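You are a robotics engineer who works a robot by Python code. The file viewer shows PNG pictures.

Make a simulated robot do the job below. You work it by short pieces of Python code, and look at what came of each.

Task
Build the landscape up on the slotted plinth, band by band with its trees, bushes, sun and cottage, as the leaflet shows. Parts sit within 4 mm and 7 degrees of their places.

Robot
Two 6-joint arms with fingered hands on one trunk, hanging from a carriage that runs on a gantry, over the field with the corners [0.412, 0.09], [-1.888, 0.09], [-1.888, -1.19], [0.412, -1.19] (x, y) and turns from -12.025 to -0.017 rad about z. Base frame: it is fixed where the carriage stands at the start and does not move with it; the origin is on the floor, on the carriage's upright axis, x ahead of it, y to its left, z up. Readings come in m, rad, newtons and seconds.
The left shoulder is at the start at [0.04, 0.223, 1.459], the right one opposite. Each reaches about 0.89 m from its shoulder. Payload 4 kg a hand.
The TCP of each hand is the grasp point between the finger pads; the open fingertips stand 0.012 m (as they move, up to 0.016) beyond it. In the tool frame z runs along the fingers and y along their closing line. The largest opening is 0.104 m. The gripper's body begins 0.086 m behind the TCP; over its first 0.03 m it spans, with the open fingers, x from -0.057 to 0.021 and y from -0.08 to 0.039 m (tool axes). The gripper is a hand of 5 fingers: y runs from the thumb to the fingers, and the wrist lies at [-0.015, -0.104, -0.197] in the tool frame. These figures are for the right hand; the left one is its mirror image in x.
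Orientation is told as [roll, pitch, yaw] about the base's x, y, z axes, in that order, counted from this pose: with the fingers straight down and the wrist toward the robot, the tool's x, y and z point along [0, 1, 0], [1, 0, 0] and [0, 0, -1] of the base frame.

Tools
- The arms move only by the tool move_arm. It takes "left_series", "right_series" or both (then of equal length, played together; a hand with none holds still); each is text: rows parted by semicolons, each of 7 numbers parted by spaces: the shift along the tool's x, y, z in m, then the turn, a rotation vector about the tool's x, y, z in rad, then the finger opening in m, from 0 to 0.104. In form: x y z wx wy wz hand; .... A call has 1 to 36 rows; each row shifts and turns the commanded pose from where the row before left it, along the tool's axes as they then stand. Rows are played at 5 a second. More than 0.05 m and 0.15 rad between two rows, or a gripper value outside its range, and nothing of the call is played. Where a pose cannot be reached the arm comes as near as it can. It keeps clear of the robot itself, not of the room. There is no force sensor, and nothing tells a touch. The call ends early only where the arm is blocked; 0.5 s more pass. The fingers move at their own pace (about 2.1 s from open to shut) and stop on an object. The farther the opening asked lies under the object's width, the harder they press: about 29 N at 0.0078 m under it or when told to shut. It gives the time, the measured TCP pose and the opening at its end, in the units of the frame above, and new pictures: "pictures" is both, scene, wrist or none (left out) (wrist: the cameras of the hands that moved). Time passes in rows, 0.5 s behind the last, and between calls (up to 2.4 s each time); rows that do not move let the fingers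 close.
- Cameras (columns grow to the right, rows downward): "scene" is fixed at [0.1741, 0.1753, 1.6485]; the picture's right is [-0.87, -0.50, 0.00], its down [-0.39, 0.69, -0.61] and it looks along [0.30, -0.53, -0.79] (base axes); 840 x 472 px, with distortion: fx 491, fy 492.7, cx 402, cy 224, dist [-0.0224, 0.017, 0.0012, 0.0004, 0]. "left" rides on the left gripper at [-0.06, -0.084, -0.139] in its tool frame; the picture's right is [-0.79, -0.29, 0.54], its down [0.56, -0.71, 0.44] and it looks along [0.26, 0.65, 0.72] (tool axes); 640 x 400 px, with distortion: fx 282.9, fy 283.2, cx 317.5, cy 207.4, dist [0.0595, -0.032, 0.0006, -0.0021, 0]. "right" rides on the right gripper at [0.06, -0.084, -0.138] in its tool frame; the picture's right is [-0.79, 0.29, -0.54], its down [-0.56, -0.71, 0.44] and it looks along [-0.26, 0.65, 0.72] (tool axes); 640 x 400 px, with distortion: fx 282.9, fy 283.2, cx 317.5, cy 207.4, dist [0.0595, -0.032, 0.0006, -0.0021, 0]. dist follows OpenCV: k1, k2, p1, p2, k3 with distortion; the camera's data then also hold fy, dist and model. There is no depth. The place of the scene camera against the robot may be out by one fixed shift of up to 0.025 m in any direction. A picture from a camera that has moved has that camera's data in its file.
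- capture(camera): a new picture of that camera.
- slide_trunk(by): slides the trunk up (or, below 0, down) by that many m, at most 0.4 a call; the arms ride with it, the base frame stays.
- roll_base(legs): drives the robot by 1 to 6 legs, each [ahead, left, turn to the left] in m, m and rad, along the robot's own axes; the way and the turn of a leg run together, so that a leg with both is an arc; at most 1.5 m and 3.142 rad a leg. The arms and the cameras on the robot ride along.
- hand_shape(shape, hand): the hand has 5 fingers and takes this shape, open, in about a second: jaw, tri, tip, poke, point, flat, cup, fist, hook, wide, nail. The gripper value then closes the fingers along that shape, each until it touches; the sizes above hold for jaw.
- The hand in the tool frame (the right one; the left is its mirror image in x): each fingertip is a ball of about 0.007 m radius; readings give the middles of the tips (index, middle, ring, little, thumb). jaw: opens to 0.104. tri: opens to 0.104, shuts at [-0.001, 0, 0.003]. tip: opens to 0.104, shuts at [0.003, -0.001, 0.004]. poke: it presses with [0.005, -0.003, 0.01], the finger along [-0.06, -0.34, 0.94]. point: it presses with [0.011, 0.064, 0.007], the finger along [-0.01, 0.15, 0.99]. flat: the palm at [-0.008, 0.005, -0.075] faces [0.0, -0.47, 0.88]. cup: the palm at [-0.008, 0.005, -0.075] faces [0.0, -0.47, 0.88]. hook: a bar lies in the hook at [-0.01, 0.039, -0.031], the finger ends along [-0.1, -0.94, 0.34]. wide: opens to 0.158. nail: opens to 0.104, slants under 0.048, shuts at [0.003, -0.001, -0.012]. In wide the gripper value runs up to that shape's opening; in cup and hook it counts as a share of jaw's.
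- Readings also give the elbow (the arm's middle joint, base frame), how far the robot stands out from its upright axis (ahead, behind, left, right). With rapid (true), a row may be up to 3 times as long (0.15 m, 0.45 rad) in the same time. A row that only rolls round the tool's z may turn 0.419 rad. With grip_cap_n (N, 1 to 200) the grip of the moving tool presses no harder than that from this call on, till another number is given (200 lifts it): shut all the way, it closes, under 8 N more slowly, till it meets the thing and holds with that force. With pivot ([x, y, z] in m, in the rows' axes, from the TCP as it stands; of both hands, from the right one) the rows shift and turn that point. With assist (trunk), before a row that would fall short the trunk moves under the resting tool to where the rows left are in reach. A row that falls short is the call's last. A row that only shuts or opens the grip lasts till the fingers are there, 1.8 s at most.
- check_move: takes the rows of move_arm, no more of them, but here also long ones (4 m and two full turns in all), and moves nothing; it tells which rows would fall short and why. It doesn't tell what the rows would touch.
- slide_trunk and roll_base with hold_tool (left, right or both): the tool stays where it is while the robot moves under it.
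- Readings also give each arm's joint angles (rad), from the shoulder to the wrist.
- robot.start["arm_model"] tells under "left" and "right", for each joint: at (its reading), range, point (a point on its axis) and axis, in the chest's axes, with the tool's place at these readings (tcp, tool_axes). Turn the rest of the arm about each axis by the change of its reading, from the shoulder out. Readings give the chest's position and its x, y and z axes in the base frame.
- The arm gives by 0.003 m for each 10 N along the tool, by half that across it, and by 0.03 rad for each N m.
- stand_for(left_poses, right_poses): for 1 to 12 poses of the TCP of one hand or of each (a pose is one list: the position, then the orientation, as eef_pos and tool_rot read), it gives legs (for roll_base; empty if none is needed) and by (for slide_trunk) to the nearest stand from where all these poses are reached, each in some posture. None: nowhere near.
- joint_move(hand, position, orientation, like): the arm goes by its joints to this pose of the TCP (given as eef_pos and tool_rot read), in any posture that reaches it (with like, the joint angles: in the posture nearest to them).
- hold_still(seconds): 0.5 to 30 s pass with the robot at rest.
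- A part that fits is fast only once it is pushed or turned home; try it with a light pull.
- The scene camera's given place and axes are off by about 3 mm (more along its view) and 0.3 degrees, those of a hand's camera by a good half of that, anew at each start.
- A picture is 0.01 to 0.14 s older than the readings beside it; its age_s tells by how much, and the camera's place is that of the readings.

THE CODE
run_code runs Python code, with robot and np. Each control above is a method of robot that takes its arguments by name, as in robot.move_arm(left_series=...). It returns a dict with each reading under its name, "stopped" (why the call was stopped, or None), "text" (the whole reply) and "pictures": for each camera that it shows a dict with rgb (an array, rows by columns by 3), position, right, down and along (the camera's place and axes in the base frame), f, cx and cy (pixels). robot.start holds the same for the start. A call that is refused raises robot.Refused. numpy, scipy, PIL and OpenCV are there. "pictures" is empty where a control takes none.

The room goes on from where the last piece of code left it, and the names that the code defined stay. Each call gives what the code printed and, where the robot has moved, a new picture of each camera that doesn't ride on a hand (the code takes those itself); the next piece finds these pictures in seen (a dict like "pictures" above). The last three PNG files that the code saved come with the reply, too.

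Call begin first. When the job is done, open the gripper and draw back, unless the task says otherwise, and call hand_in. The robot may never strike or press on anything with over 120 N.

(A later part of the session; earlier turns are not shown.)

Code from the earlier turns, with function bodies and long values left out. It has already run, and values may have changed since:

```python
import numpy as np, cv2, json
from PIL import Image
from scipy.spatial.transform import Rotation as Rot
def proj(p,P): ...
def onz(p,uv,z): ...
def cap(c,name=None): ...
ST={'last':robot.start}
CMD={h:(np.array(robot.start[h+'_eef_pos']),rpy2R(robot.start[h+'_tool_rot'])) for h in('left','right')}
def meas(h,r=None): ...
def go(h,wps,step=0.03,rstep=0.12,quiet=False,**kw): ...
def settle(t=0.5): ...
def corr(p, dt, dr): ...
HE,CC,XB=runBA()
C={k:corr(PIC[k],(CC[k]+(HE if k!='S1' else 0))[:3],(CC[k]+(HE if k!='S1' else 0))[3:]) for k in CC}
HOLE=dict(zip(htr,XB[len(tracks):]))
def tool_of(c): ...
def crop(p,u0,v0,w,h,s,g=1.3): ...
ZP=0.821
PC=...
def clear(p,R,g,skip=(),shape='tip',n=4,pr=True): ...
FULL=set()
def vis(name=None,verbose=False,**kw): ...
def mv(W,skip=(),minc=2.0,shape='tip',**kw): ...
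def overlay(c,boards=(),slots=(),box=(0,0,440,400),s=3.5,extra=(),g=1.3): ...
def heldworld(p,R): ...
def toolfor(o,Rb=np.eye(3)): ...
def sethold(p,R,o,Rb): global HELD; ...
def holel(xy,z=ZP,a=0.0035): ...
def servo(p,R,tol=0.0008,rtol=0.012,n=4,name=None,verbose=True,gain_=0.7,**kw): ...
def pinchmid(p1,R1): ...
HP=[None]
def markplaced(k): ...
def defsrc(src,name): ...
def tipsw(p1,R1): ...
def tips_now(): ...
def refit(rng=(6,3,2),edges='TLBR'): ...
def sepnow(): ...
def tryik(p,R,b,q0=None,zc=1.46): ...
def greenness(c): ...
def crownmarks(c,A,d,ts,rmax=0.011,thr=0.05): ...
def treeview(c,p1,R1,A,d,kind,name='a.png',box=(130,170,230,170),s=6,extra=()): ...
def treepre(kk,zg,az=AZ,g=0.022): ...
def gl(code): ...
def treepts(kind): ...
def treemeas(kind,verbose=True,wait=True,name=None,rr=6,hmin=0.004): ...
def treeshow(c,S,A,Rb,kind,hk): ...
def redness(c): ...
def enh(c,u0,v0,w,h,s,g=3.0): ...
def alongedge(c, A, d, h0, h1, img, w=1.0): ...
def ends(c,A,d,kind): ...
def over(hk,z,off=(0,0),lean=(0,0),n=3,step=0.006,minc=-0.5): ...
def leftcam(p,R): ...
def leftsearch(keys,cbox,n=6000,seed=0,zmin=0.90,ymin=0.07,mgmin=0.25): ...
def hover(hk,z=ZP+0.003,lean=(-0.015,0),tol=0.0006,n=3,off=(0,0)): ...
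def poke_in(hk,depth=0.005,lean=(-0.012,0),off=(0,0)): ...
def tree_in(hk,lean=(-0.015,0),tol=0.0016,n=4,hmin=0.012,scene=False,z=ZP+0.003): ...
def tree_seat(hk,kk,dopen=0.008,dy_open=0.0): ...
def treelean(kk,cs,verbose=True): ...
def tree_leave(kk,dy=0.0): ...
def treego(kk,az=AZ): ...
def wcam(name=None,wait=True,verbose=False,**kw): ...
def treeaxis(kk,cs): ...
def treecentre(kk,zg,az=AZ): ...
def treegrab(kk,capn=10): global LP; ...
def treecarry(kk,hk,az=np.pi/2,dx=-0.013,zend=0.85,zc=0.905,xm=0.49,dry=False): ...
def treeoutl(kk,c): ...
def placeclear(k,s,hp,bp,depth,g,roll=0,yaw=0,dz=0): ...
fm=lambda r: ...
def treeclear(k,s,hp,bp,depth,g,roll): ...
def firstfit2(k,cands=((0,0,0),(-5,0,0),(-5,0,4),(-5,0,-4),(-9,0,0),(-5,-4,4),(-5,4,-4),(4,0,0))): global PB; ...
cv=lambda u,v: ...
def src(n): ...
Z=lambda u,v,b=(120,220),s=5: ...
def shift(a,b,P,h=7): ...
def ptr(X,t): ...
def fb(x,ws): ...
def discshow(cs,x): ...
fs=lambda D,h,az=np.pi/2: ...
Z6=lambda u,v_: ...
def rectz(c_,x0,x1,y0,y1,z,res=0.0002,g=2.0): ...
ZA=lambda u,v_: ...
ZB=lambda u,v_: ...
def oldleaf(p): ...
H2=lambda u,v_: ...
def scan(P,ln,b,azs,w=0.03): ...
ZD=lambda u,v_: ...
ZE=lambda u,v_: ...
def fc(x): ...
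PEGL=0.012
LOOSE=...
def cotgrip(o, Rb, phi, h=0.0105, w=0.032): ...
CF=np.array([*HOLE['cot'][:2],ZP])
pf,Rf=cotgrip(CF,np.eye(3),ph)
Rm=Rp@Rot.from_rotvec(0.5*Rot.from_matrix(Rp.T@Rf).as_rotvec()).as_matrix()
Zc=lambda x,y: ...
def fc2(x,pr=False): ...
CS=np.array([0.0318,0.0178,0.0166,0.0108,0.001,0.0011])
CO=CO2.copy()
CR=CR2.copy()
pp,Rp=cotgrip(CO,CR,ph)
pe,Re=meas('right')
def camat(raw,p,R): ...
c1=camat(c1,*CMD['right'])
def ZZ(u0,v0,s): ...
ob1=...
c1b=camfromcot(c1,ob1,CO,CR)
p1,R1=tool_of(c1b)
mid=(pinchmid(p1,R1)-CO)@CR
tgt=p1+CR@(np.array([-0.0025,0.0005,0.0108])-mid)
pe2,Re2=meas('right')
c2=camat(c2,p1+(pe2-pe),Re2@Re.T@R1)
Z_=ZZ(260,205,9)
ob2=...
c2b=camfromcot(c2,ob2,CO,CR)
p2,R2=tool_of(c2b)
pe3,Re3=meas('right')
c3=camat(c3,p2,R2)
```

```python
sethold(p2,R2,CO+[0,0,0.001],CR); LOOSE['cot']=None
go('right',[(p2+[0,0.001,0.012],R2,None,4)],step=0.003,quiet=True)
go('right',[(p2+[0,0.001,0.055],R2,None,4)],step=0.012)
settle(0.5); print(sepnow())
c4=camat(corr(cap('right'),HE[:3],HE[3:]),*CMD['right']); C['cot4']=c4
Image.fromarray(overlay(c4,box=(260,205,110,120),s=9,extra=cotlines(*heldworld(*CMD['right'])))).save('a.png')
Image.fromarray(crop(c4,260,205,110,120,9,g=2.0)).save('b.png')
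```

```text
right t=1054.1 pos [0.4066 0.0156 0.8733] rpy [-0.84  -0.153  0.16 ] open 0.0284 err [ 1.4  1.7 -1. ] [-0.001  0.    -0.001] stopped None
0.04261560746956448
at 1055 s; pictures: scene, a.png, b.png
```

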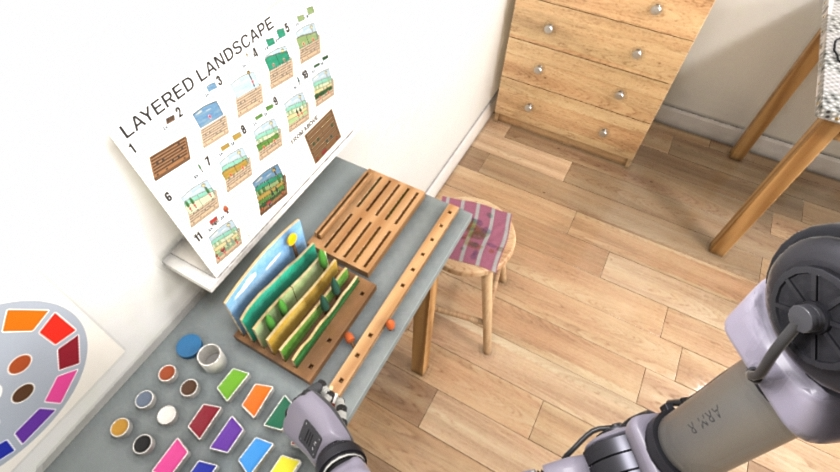

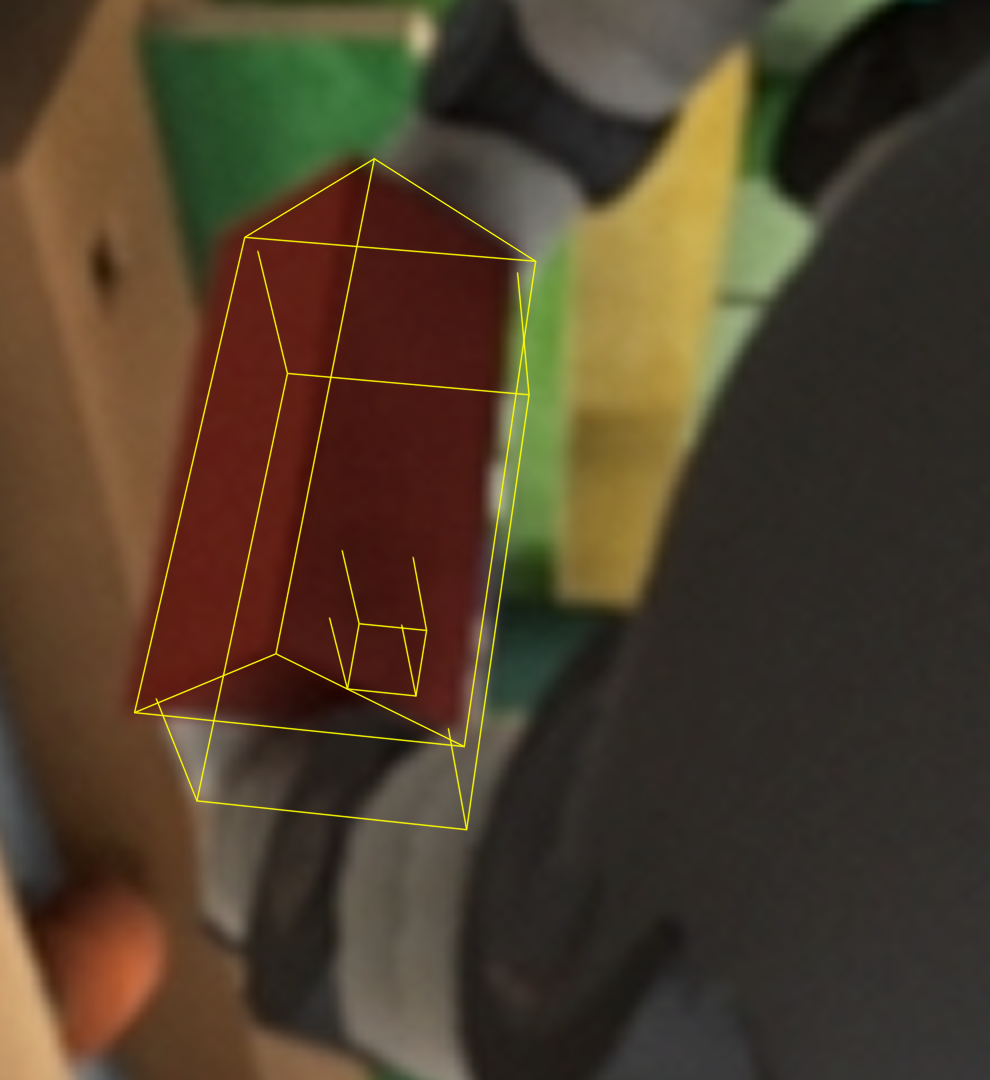

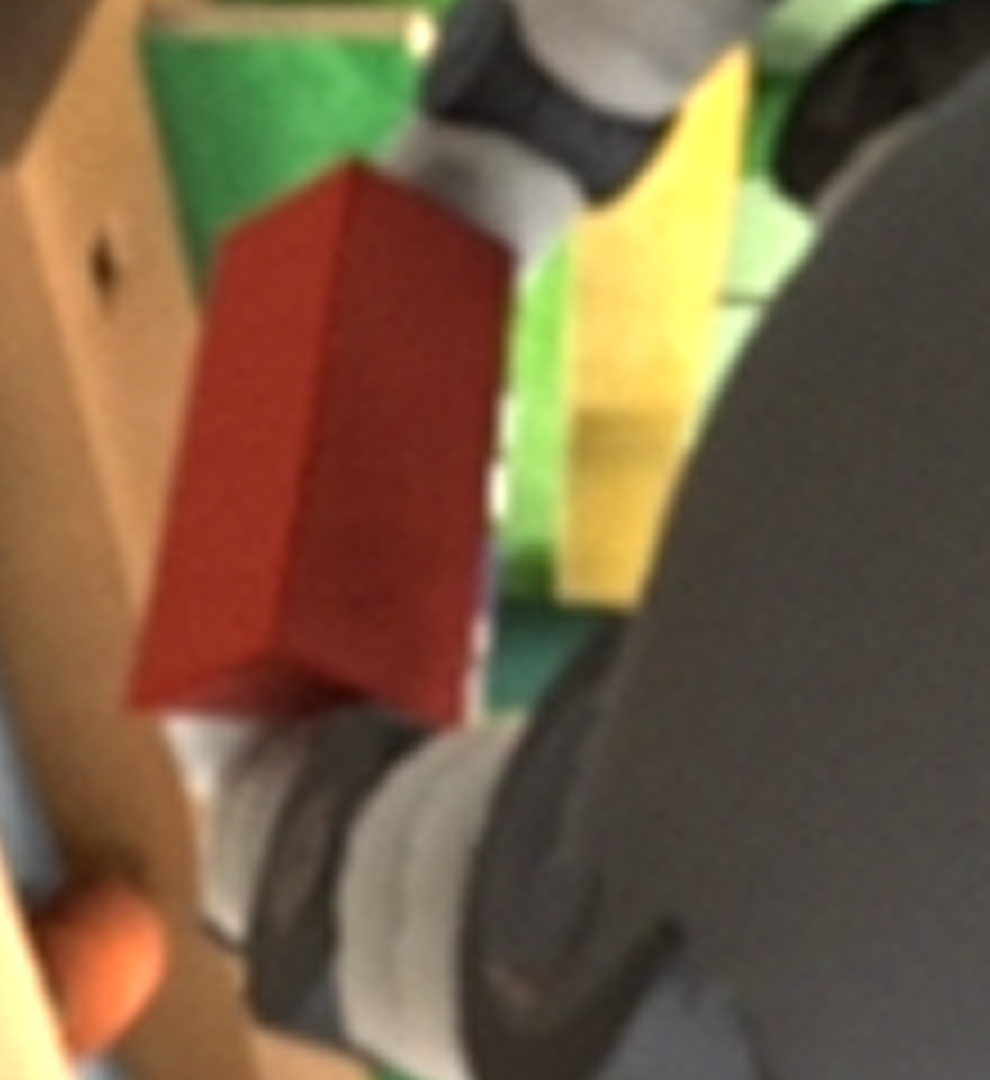

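```python
Z_=ZZ(260,205,9)
ob4={n:Z_(*uv) for n,uv in {'ridge+':(353,156),'eave+':(516,250),'beave+':(217,240),'ridge-':(275,648),'eave-':(463,728),'beave-':(126,711),'bbot-':(196,800)}.items()}
p4,R4=CMD['right']; o4,Rb4=heldworld(p4,R4)
def exg(o_,R_):
    t=(tipsw(p4,R4)-o_)@R_; return [(t[:,1].mean()+0.0003)/0.001]
o5,Rb5=cotfit(c4,o4,Rb4,ob4,so=0.0012,sr=0.04,extra=exg)
print((tipsw(p4,R4)-o5)@Rb5)
sethold(p4,R4,o5,Rb5)
Image.fromarray(overlay(c4,box=(260,205,110,120),s=9,extra=cotlines(o5,Rb5),g=2)).save('a.png')
pf2,Rf2=toolfor(CF); print(pf2,pf,np.degrees(Rot.from_matrix(Rf2@Rf.T).as_rotvec()))
clear(pf2,Rf2,0.0284); clear(pf2,Rf2,0.040); clear(pf2,Rf2,0.044)
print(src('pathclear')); print(PC['dgL'],PC['dgR'])
```

```text
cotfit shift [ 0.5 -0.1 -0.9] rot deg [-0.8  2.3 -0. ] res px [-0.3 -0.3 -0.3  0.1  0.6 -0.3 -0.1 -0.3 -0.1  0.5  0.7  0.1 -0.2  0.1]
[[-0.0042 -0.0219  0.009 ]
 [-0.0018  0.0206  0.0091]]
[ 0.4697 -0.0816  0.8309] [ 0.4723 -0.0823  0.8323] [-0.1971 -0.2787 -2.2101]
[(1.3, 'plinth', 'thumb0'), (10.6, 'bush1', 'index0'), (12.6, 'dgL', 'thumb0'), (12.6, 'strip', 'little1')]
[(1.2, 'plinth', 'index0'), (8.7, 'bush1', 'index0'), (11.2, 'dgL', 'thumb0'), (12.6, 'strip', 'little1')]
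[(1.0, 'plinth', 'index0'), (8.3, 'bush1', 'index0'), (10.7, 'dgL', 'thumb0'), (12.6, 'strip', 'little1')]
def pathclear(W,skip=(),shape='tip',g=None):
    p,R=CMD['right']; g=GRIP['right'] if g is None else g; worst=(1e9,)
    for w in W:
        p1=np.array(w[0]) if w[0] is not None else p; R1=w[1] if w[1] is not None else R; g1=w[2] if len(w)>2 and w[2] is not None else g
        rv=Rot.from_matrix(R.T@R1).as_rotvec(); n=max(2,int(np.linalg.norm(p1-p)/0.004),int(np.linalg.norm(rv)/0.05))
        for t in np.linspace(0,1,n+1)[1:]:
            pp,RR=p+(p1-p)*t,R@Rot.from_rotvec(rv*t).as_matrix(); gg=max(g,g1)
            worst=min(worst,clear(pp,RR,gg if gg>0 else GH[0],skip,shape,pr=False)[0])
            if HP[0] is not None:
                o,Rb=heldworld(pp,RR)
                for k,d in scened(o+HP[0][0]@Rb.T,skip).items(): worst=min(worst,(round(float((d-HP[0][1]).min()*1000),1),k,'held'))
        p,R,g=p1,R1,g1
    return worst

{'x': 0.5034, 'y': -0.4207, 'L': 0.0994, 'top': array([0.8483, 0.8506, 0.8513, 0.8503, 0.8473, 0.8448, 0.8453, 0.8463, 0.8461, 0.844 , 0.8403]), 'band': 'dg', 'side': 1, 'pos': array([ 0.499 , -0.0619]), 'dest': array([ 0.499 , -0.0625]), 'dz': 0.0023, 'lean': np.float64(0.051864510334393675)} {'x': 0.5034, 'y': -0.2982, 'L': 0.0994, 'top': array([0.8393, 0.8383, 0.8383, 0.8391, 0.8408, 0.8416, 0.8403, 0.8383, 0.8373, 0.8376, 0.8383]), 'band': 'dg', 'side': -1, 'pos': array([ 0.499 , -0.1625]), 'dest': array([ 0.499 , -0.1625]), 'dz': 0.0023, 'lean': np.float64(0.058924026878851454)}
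at 1055 s; pictures: a.png
```

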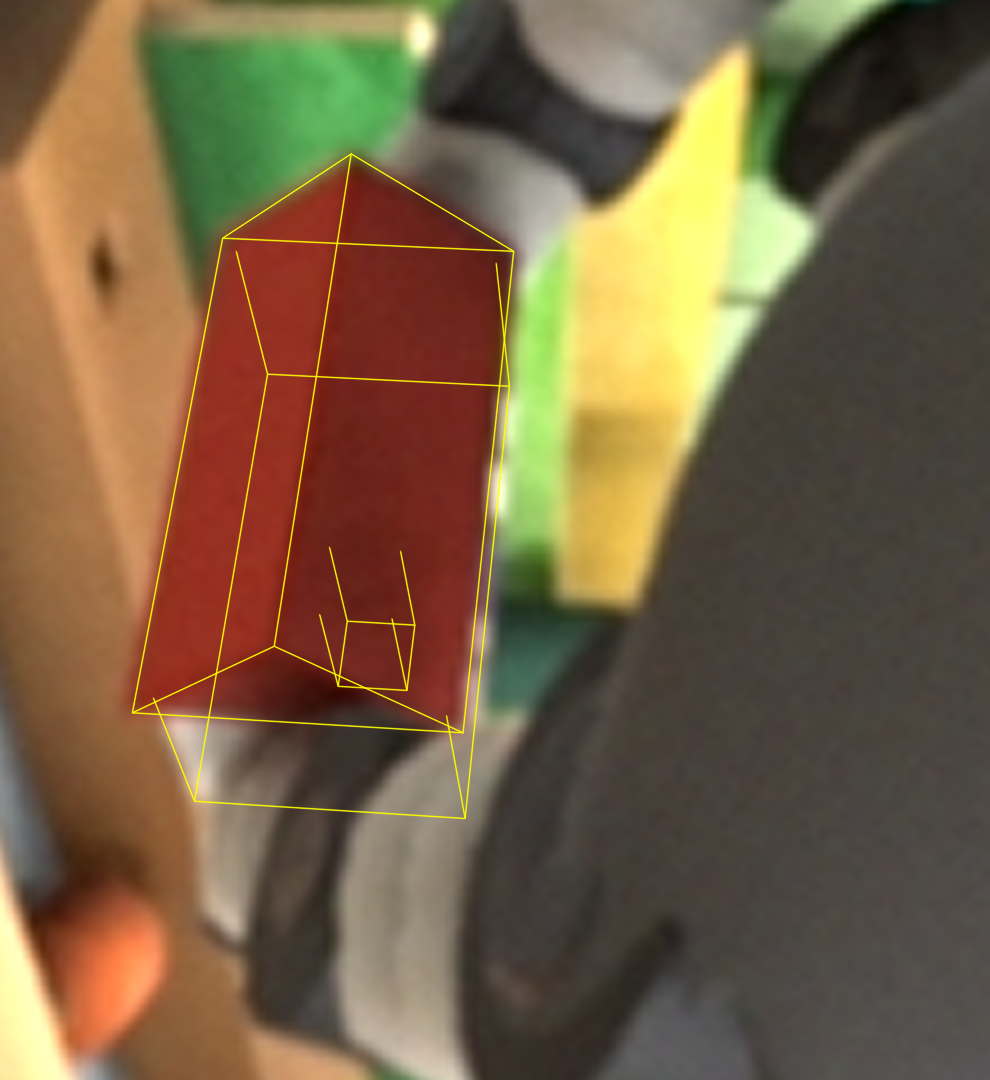

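```python
Pc=np.array(list(cotpts(CS).values())+[[0,0,-PEGL+0.003],[0,0,-0.005]]); HP[0]=(Pc,np.r_[np.zeros(14),0.0035,0.0035])
pf,Rf=pf2,Rf2
W=[((0.42,-0.02,0.90),Rm,None),((0.45,-0.06,0.895),Rf,None),(pf+[0,0,0.045],Rf,None,2)]
mv(W,minc=5,step=0.015,rstep=0.08)
c5,(p5,R5)=vis('cot5',verbose=True); print(p5,meas('right')[0],sepnow())
o5,Rb5=heldworld(p5,R5); print(o5,np.degrees(Rot.from_matrix(Rb5).as_rotvec()))
Image.fromarray(overlay(c5,box=(200,130,240,260),s=4,extra=cotlines(o5,Rb5)+[holel(h_) for h_ in ('b1','cot','b2')] if False else cotlines(o5,Rb5),g=1.5)).save('a.png')
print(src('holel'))
```

```text
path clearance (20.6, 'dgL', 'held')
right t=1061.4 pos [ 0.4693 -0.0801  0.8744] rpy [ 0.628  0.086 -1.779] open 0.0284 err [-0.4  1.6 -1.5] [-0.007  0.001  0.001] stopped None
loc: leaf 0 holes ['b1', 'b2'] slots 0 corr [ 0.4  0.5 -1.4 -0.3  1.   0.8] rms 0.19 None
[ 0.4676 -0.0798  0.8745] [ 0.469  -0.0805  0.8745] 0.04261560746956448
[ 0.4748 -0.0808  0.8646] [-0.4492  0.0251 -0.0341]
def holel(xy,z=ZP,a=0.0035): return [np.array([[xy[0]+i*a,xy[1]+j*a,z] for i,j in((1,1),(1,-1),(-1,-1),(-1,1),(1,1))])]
at 1062 s; pictures: scene, a.png
```

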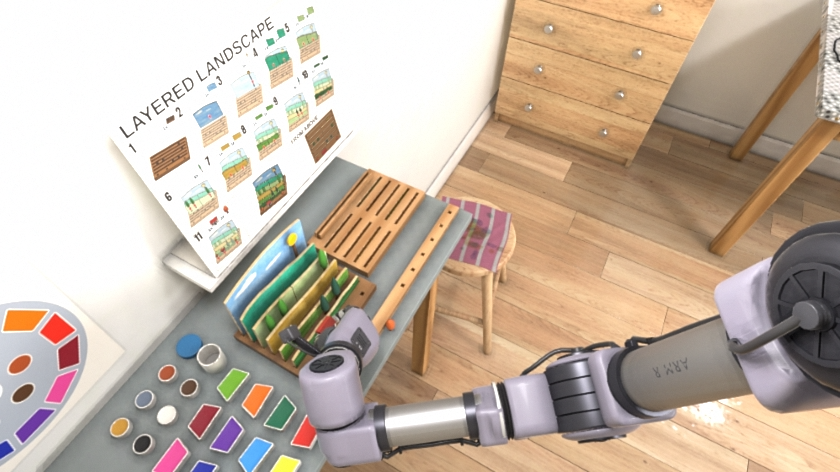

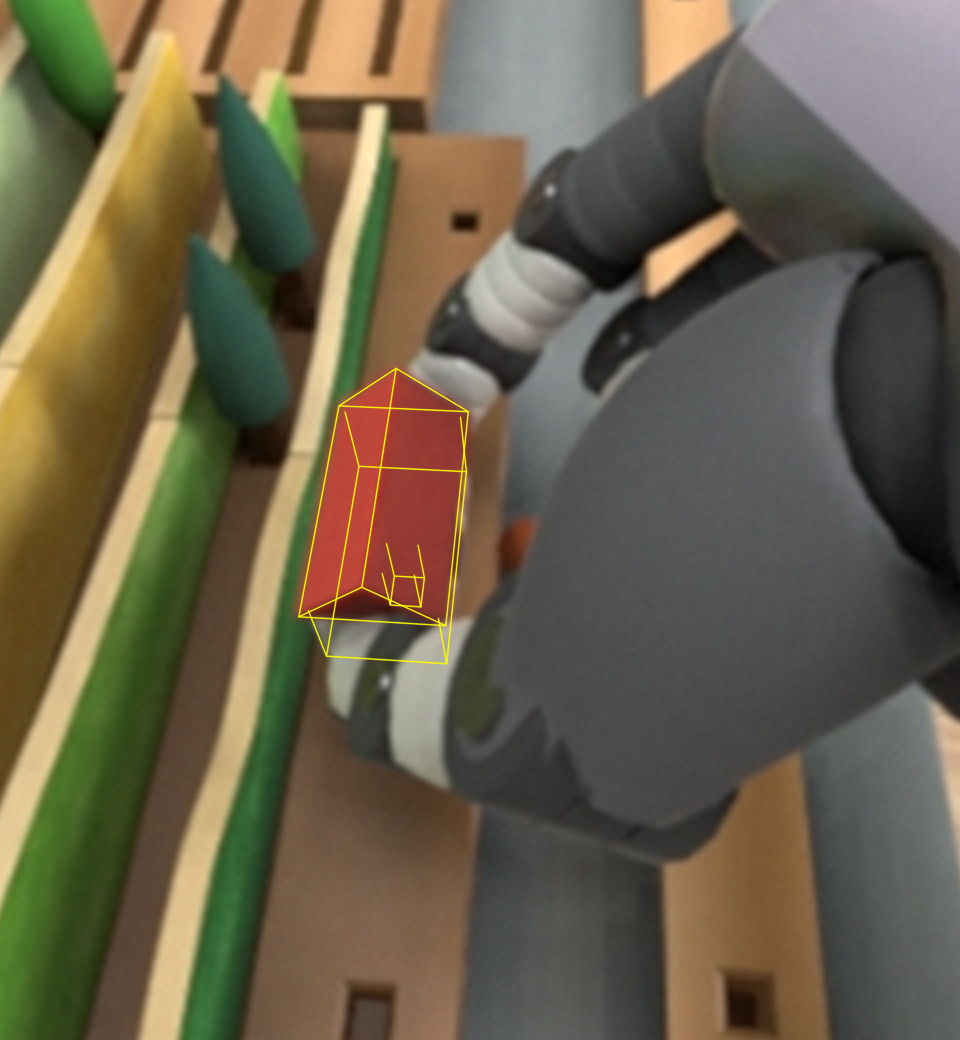

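```python
FULL.add('cot') if isinstance(FULL,set) else FULL.append('cot')
CMD['right']=(p5,R5)
c6=servo(pf+[0,0,0.024],Rf,tol=0.0006,rtol=0.008,name='cot6',step=0.008)
c6=servo(pf+[0,0,0.0155],Rf,tol=0.0004,rtol=0.008,n=5,name='cot6',step=0.004)
p6,R6=tool_of(c6); o6,Rb6=heldworld(p6,R6); print(o6,(o6+Rb6@[0,0,-PEGL]-CF)*1000,np.degrees(Rot.from_matrix(Rb6).as_rotvec()),meas('right')[0]-p6,c6.get('ny'))
Image.fromarray(overlay(c6,box=(260,205,110,120),s=9,extra=cotlines(o6,Rb6),g=1.3)).save('a.png')
Image.fromarray(overlay(c6,box=(200,130,240,270),s=4,extra=holel(HOLE['b1'])+holel(HOLE['b2'])+holel(HOLE['cot']),g=1.3)).save('b.png')
```

```text
servo 0 err mm [-0.8  0.5  0.6] mrad [ 4.6 -3.5 -0.1]
 servo 1 err mm [ 0.9 -0.9  0.3] mrad [ 3.9 -3.8 -0.7]
 servo 2 err mm [0.4 0.1 0.3] mrad [ 3.7 -4.2  0.5]
 servo 0 err mm [-0.3  0.6 -0.5] mrad [-2.4  6.4 -0.6]
 servo 1 err mm [ 0.  -0.3 -0.3] mrad [-1.7  4.6 -0.6]
 servo 2 err mm [-0.1  0.1  0.9] mrad [-2.4  4.6  0.7]
  (few marks: y taken from the last good fix, 1.4 mm)
 servo 3 err mm [-0.   0.1 -0.2] mrad [-2.4  4.6  1. ]
[ 0.4768 -0.0825  0.8362] [-0.1153  0.0144  3.239 ] [-0.1346  0.2611  0.0572] [0.0019 0.0003 0.0005] 1
at 1071 s; pictures: scene, a.png, b.png
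```

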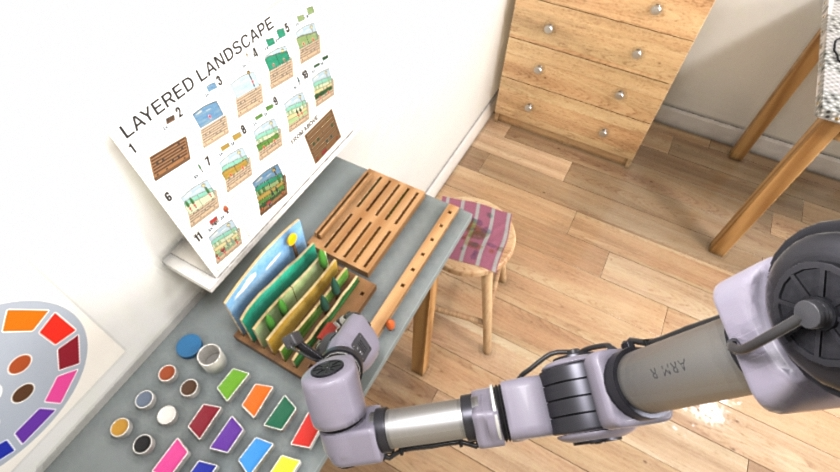

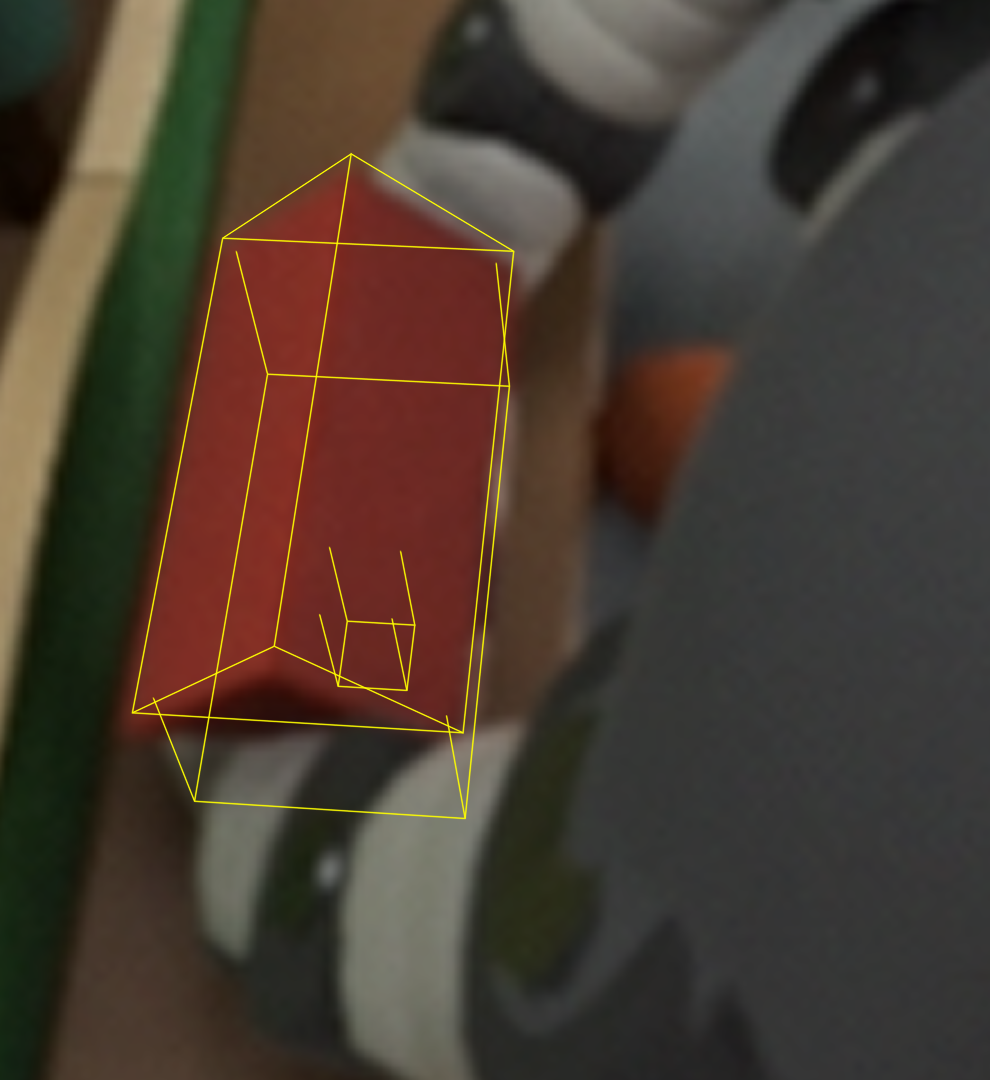

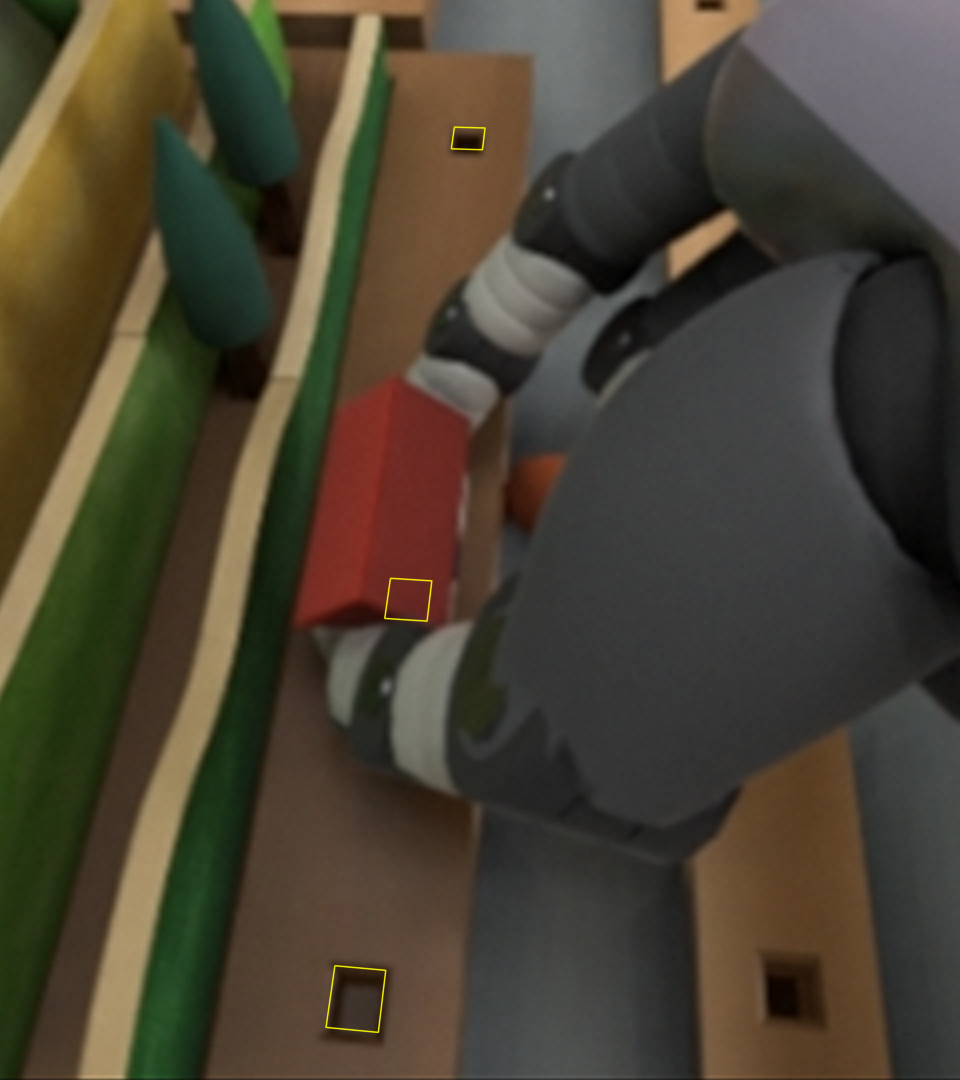

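```python
print(tips_now()[[0,4]],sepnow()); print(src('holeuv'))
c6,(p6,R6)=vis('cot6',verbose=True); print(p6)
ims=[]
for h_ in ('b1','b2'):
    u=proj(c6,HOLE[h_])[0]; ims.append(overlay(c6,box=(int(u[0])-20,int(u[1])-20,40,40),s=14,extra=holel(HOLE[h_])+holel(HOLE[h_],a=0.0029),g=2))
Image.fromarray(np.hstack(ims)).save('b.png')
Image.fromarray(crop(c6,260,205,80,100,11,g=2)).save('a.png')
```

```text
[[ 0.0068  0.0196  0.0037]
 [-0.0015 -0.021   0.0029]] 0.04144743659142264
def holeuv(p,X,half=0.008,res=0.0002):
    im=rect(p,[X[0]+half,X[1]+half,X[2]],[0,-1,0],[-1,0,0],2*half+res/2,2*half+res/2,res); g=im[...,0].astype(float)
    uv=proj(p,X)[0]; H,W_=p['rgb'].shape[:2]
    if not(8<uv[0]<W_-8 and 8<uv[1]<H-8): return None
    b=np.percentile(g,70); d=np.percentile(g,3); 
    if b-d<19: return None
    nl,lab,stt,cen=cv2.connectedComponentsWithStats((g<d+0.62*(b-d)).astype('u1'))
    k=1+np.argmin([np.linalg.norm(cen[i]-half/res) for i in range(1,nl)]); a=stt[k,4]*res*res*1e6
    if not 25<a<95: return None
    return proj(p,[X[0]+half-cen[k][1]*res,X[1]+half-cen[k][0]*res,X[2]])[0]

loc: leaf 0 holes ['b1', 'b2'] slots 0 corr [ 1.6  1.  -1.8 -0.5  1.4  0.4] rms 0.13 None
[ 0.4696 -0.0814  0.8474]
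at 1072 s; pictures: scene, b.png, a.png
```

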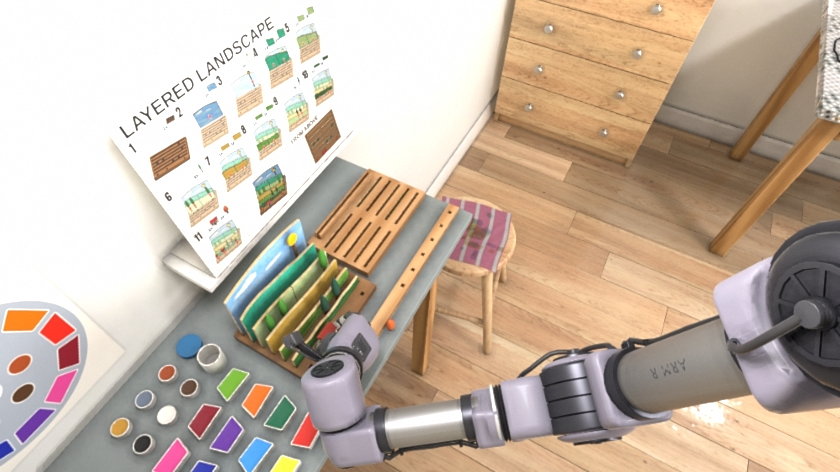

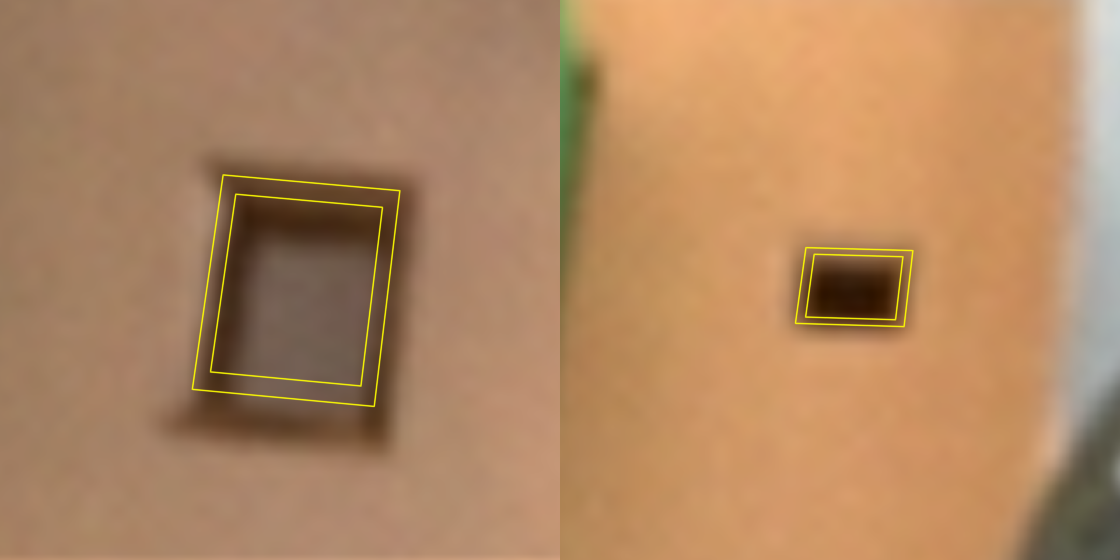

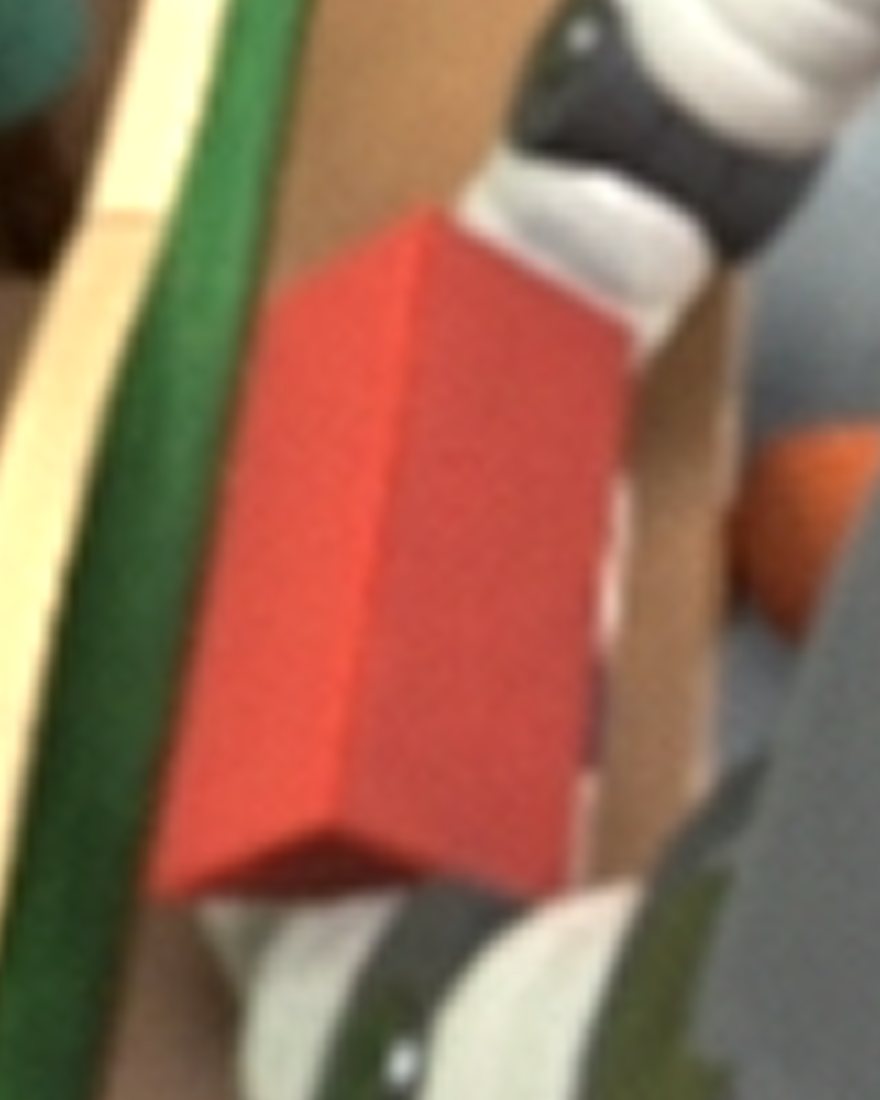

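```python
u=proj(c6,HOLE['b1'])[0]; Zh=ZZ(int(u[0])-20,int(u[1])-20,14)
Pq=np.array([onz(c6,Zh(*uv),ZP) for uv in ((205,158),(415,180),(387,445),(168,425))]); print(Pq,Pq.mean(0)-HOLE['b1'])
Z_=ZZ(260,205,11)
ob6={n:Z_(*uv) for n,uv in {'ridge+':(428,205),'eave+':(638,330),'beave+':(265,312),'ridge-':(335,825),'eave-':(562,905),'beave-':(148,897)}.items()}
o6,Rb6=heldworld(p6,R6)
def exg(o_,R_):
    t=(tipsw(p6,R6)-o_)@R_; return [(t[:,1].mean()+0.0005)/0.001]
o7,Rb7=cotfit(c6,o6,Rb6,ob6,so=0.001,sr=0.025,extra=exg); print((tipsw(p6,R6)-o7)@Rb7)
print('peg end',(o7+Rb7@[0,0,-PEGL]-CF)*1000,np.degrees(Rot.from_matrix(Rb7).as_rotvec()))
sethold(p6,R6,o7,Rb7)
Image.fromarray(overlay(c6,box=(260,205,80,100),s=11,extra=cotlines(o7,Rb7),g=2)).save('a.png')
```

```text
[[ 0.4812 -0.0305  0.821 ]
 [ 0.4728 -0.0304  0.821 ]
 [ 0.4727 -0.0218  0.821 ]
 [ 0.4811 -0.0218  0.821 ]] [0.0001 0.0004 0.0005]
cotfit shift [0.  1.3 0. ] rot deg [-0.2 -0.5 -0.1] res px [ 0.   0.3 -1.1 -0.2  0.3 -0.3 -0.3 -0.6  0.   1.7  0.7 -0.1]
[[-0.0035 -0.0212  0.009 ]
 [-0.0025  0.0202  0.0086]]
peg end [0.0106 1.4091 4.5258] [-0.3245 -0.2238 -0.0754]
at 1072 s; pictures: a.png
```

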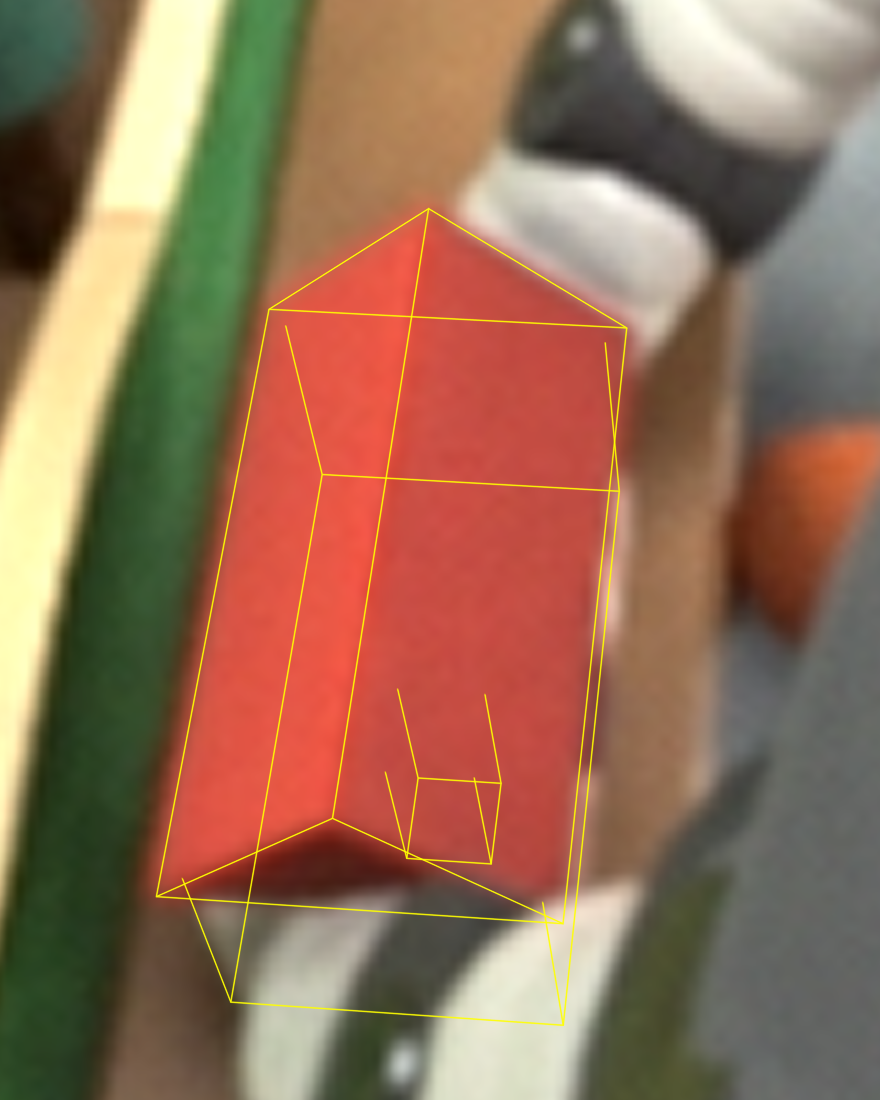

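```python
CMD['right']=(p6,R6); pe6=meas('right')[0]
aim=p6+[0.0002,-0.0011,0]
go('right',[(aim+[0,0,-0.002],R6,None,3)],step=0.002,quiet=True)
c7,(p7,R7)=vis('cot7',verbose=True); print((p7-aim)*1000,(meas('right')[0]-pe6)*1000,tips_now()[[0,4]])
o_,R_=heldworld(p7,R7); print('peg end',(o_+R_@[0,0,-PEGL]-CF)*1000)
go('right',[(aim+[0,0,-0.0085],R6,None,3)],step=0.0015,quiet=True)
c8,(p8,R8)=vis('cot8',verbose=True); print((p8-aim)*1000,(meas('right')[0]-pe6)*1000,tips_now()[[0,4]])
o_,R_=heldworld(p8,R8); print('peg end',(o_+R_@[0,0,-PEGL]-CF)*1000)
Image.fromarray(np.hstack([overlay(c7,box=(260,205,80,100),s=10,extra=cotlines(*heldworld(p7,R7)),g=1.5),overlay(c8,box=(260,205,80,100),s=10,extra=cotlines(o_,R_),g=1.5)])).save('a.png')
```

```text
loc: leaf 0 holes ['b1', 'b2'] slots 0 corr [ 0.6  0.4 -0.3 -0.3  0.9  0.6] rms 0.09 None
[ 0.2791  0.5772 -3.254 ] [-0.1962 -0.5015 -3.3   ] [[ 0.0068  0.0196  0.0037]
 [-0.0003 -0.0208  0.003 ]]
peg end [0.4875 0.9247 1.2718]
loc: leaf 0 holes ['b1', 'b2'] slots 0 corr [ 0.8  0.6 -1.3 -0.3  1.2  0.8] rms 0.18 None
[ 0.5601  0.3152 -9.8949] [ 0.6083 -1.0954 -9.7   ] [[ 0.0068  0.0196  0.0037]
 [-0.0003 -0.0208  0.003 ]]
peg end [ 0.7564  0.6955 -5.3725]
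at 1075 s; pictures: scene, a.png
```

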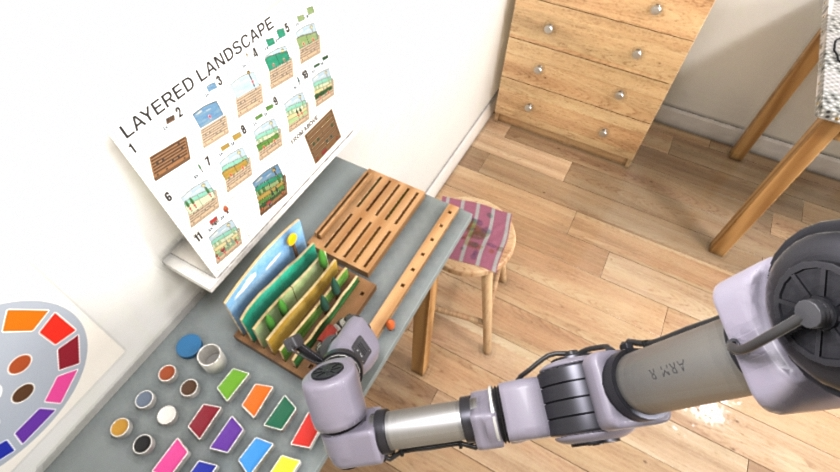

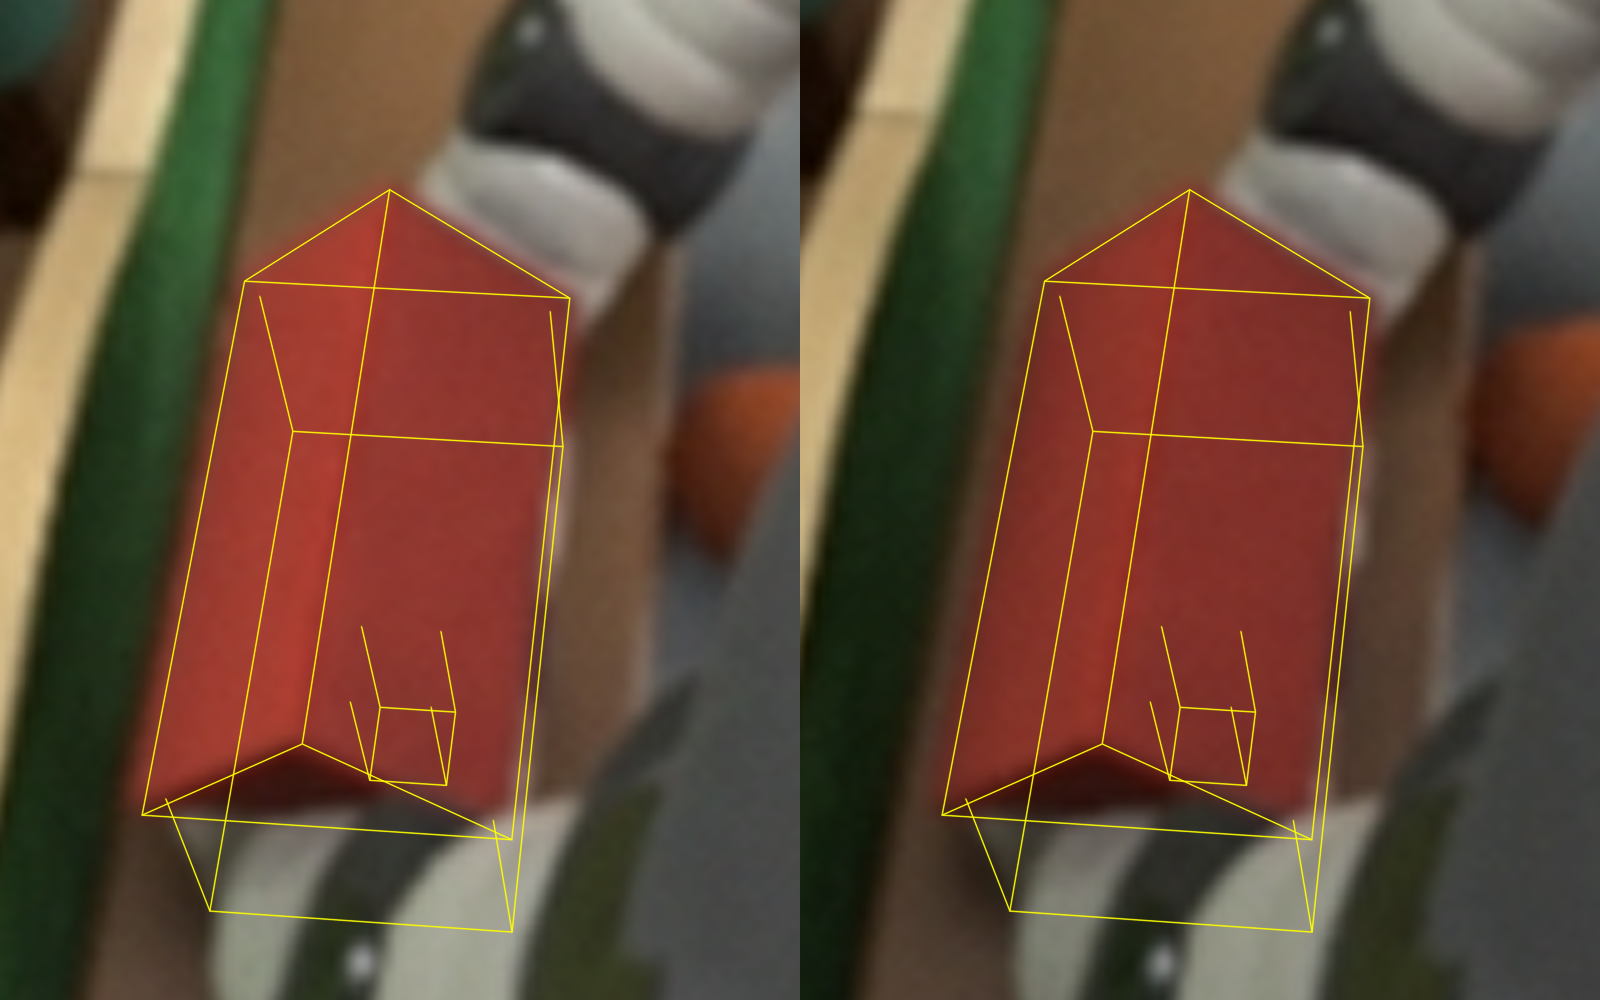

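```python
for dz in (-0.0130,-0.0160):
    go('right',[(aim+[-0.0005,-0.0003,dz],R6,None,3)],step=0.0015,quiet=True)
    c8,(p8,R8)=vis('cot8',verbose=True); print((p8-aim)*1000,(meas('right')[0]-pe6)*1000,tips_now()[[0,4]])
    o_,R_=heldworld(p8,R8); print('base',(o_-CF)*1000,np.degrees(Rot.from_matrix(R_).as_rotvec()))
Image.fromarray(overlay(c8,box=(260,205,80,100),s=10,extra=cotlines(o_,R_),g=1.5)).save('a.png')
```

```text
loc: leaf 0 holes ['b1', 'b2'] slots 0 corr [ 0.2 -0.1 -0.7  0.1  0.8  0.8] rms 0.1 None
[  0.5439   0.1844 -14.2873] [ -0.1977  -0.3015 -14.2   ] [[ 0.0068  0.0196  0.0037]
 [-0.0003 -0.0208  0.003 ]]
base [0.721  0.5589 2.2461] [-0.2672 -0.2968 -0.1752]
loc: leaf 0 holes ['b1', 'b2'] slots 0 corr [ 1.   0.1 -1.2  0.1  1.   0.4] rms 0.09 None
[  0.5154  -0.2013 -15.4892] [  0.4099  -1.2969 -15.5   ] [[ 0.0068  0.0196  0.0037]
 [-0.0003 -0.0208  0.003 ]]
base [0.7118 0.2004 1.0596] [-0.163  -0.4126 -0.1008]
at 1078 s; pictures: scene, a.png
```

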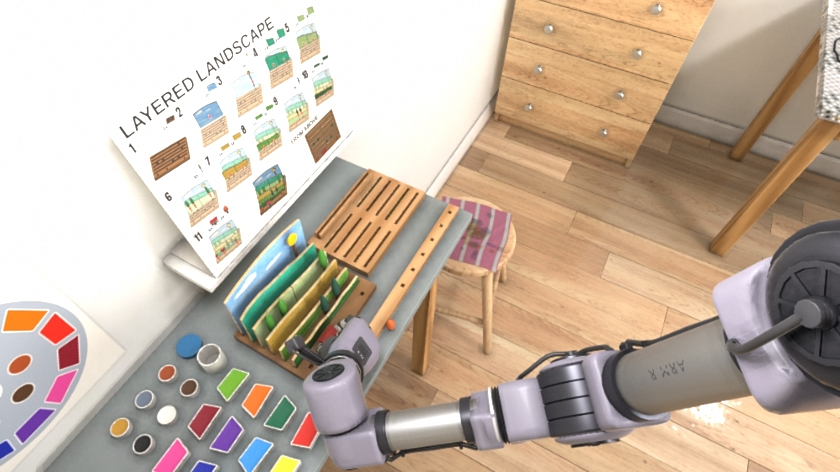

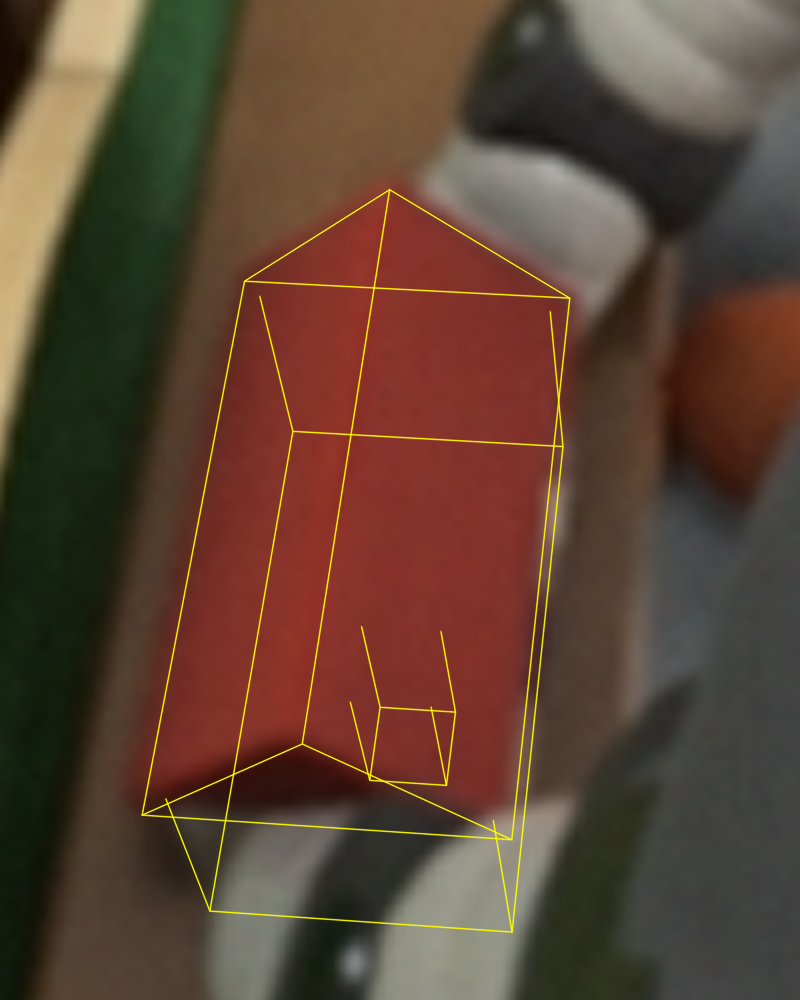

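```python
pc_,Rc_=CMD['right']
go('right',[(pc_+[0,0,0.0008],Rc_,0.030,1),(pc_+[0,0,0.0015],Rc_,0.042,8)],quiet=True); settle(0.8); print(sepnow(),tips_now()[[0,4]])
assert sepnow()>0.052
HP[0]=None; LOOSE['cot']=(CF.copy(),np.eye(3))
c9,(p9,R9)=vis('cot9',verbose=True); CMD['right']=(p9,R9)
mv([(p9+[-0.002,0,0.02],R9,None),(p9+[-0.006,0,0.05],R9,None,2)],minc=0,step=0.008)
c10,(p10,R10)=vis('cot10',verbose=True)
u=proj(c10,CF+[0,0,0.012])[0]
Image.fromarray(np.hstack([overlay(c9,box=(260,205,80,100),s=10,extra=cotlines(CF,np.eye(3)),g=1.5),overlay(c10,box=(int(u[0])-40,int(u[1])-50,80,100),s=10,extra=cotlines(CF,np.eye(3)),g=1.5)])).save('a.png')
```

```text
0.05747216717681699 [[ 0.0078  0.0277  0.004 ]
 [-0.0002 -0.0292  0.0028]]
loc: leaf 0 holes ['b1', 'b2'] slots 0 corr [ 0.5  0.4 -1.1 -0.2  1.   0.9] rms 0.15 None
path clearance (3.1, 'cot', 'index0')
right t=1083.7 pos [ 0.4654 -0.083   0.8815] rpy [ 0.623  0.093 -1.778] open 0.0436 err [ 1.1 -0.3 -0.3] [ 0.002 -0.     0.003] stopped None
loc: leaf 0 holes ['b1', 'b2'] slots 0 corr [ 0.3  0.5 -0.8 -0.3 -0.3 -0.8] rms 1.14 None
at 1084 s; pictures: scene, a.png
```

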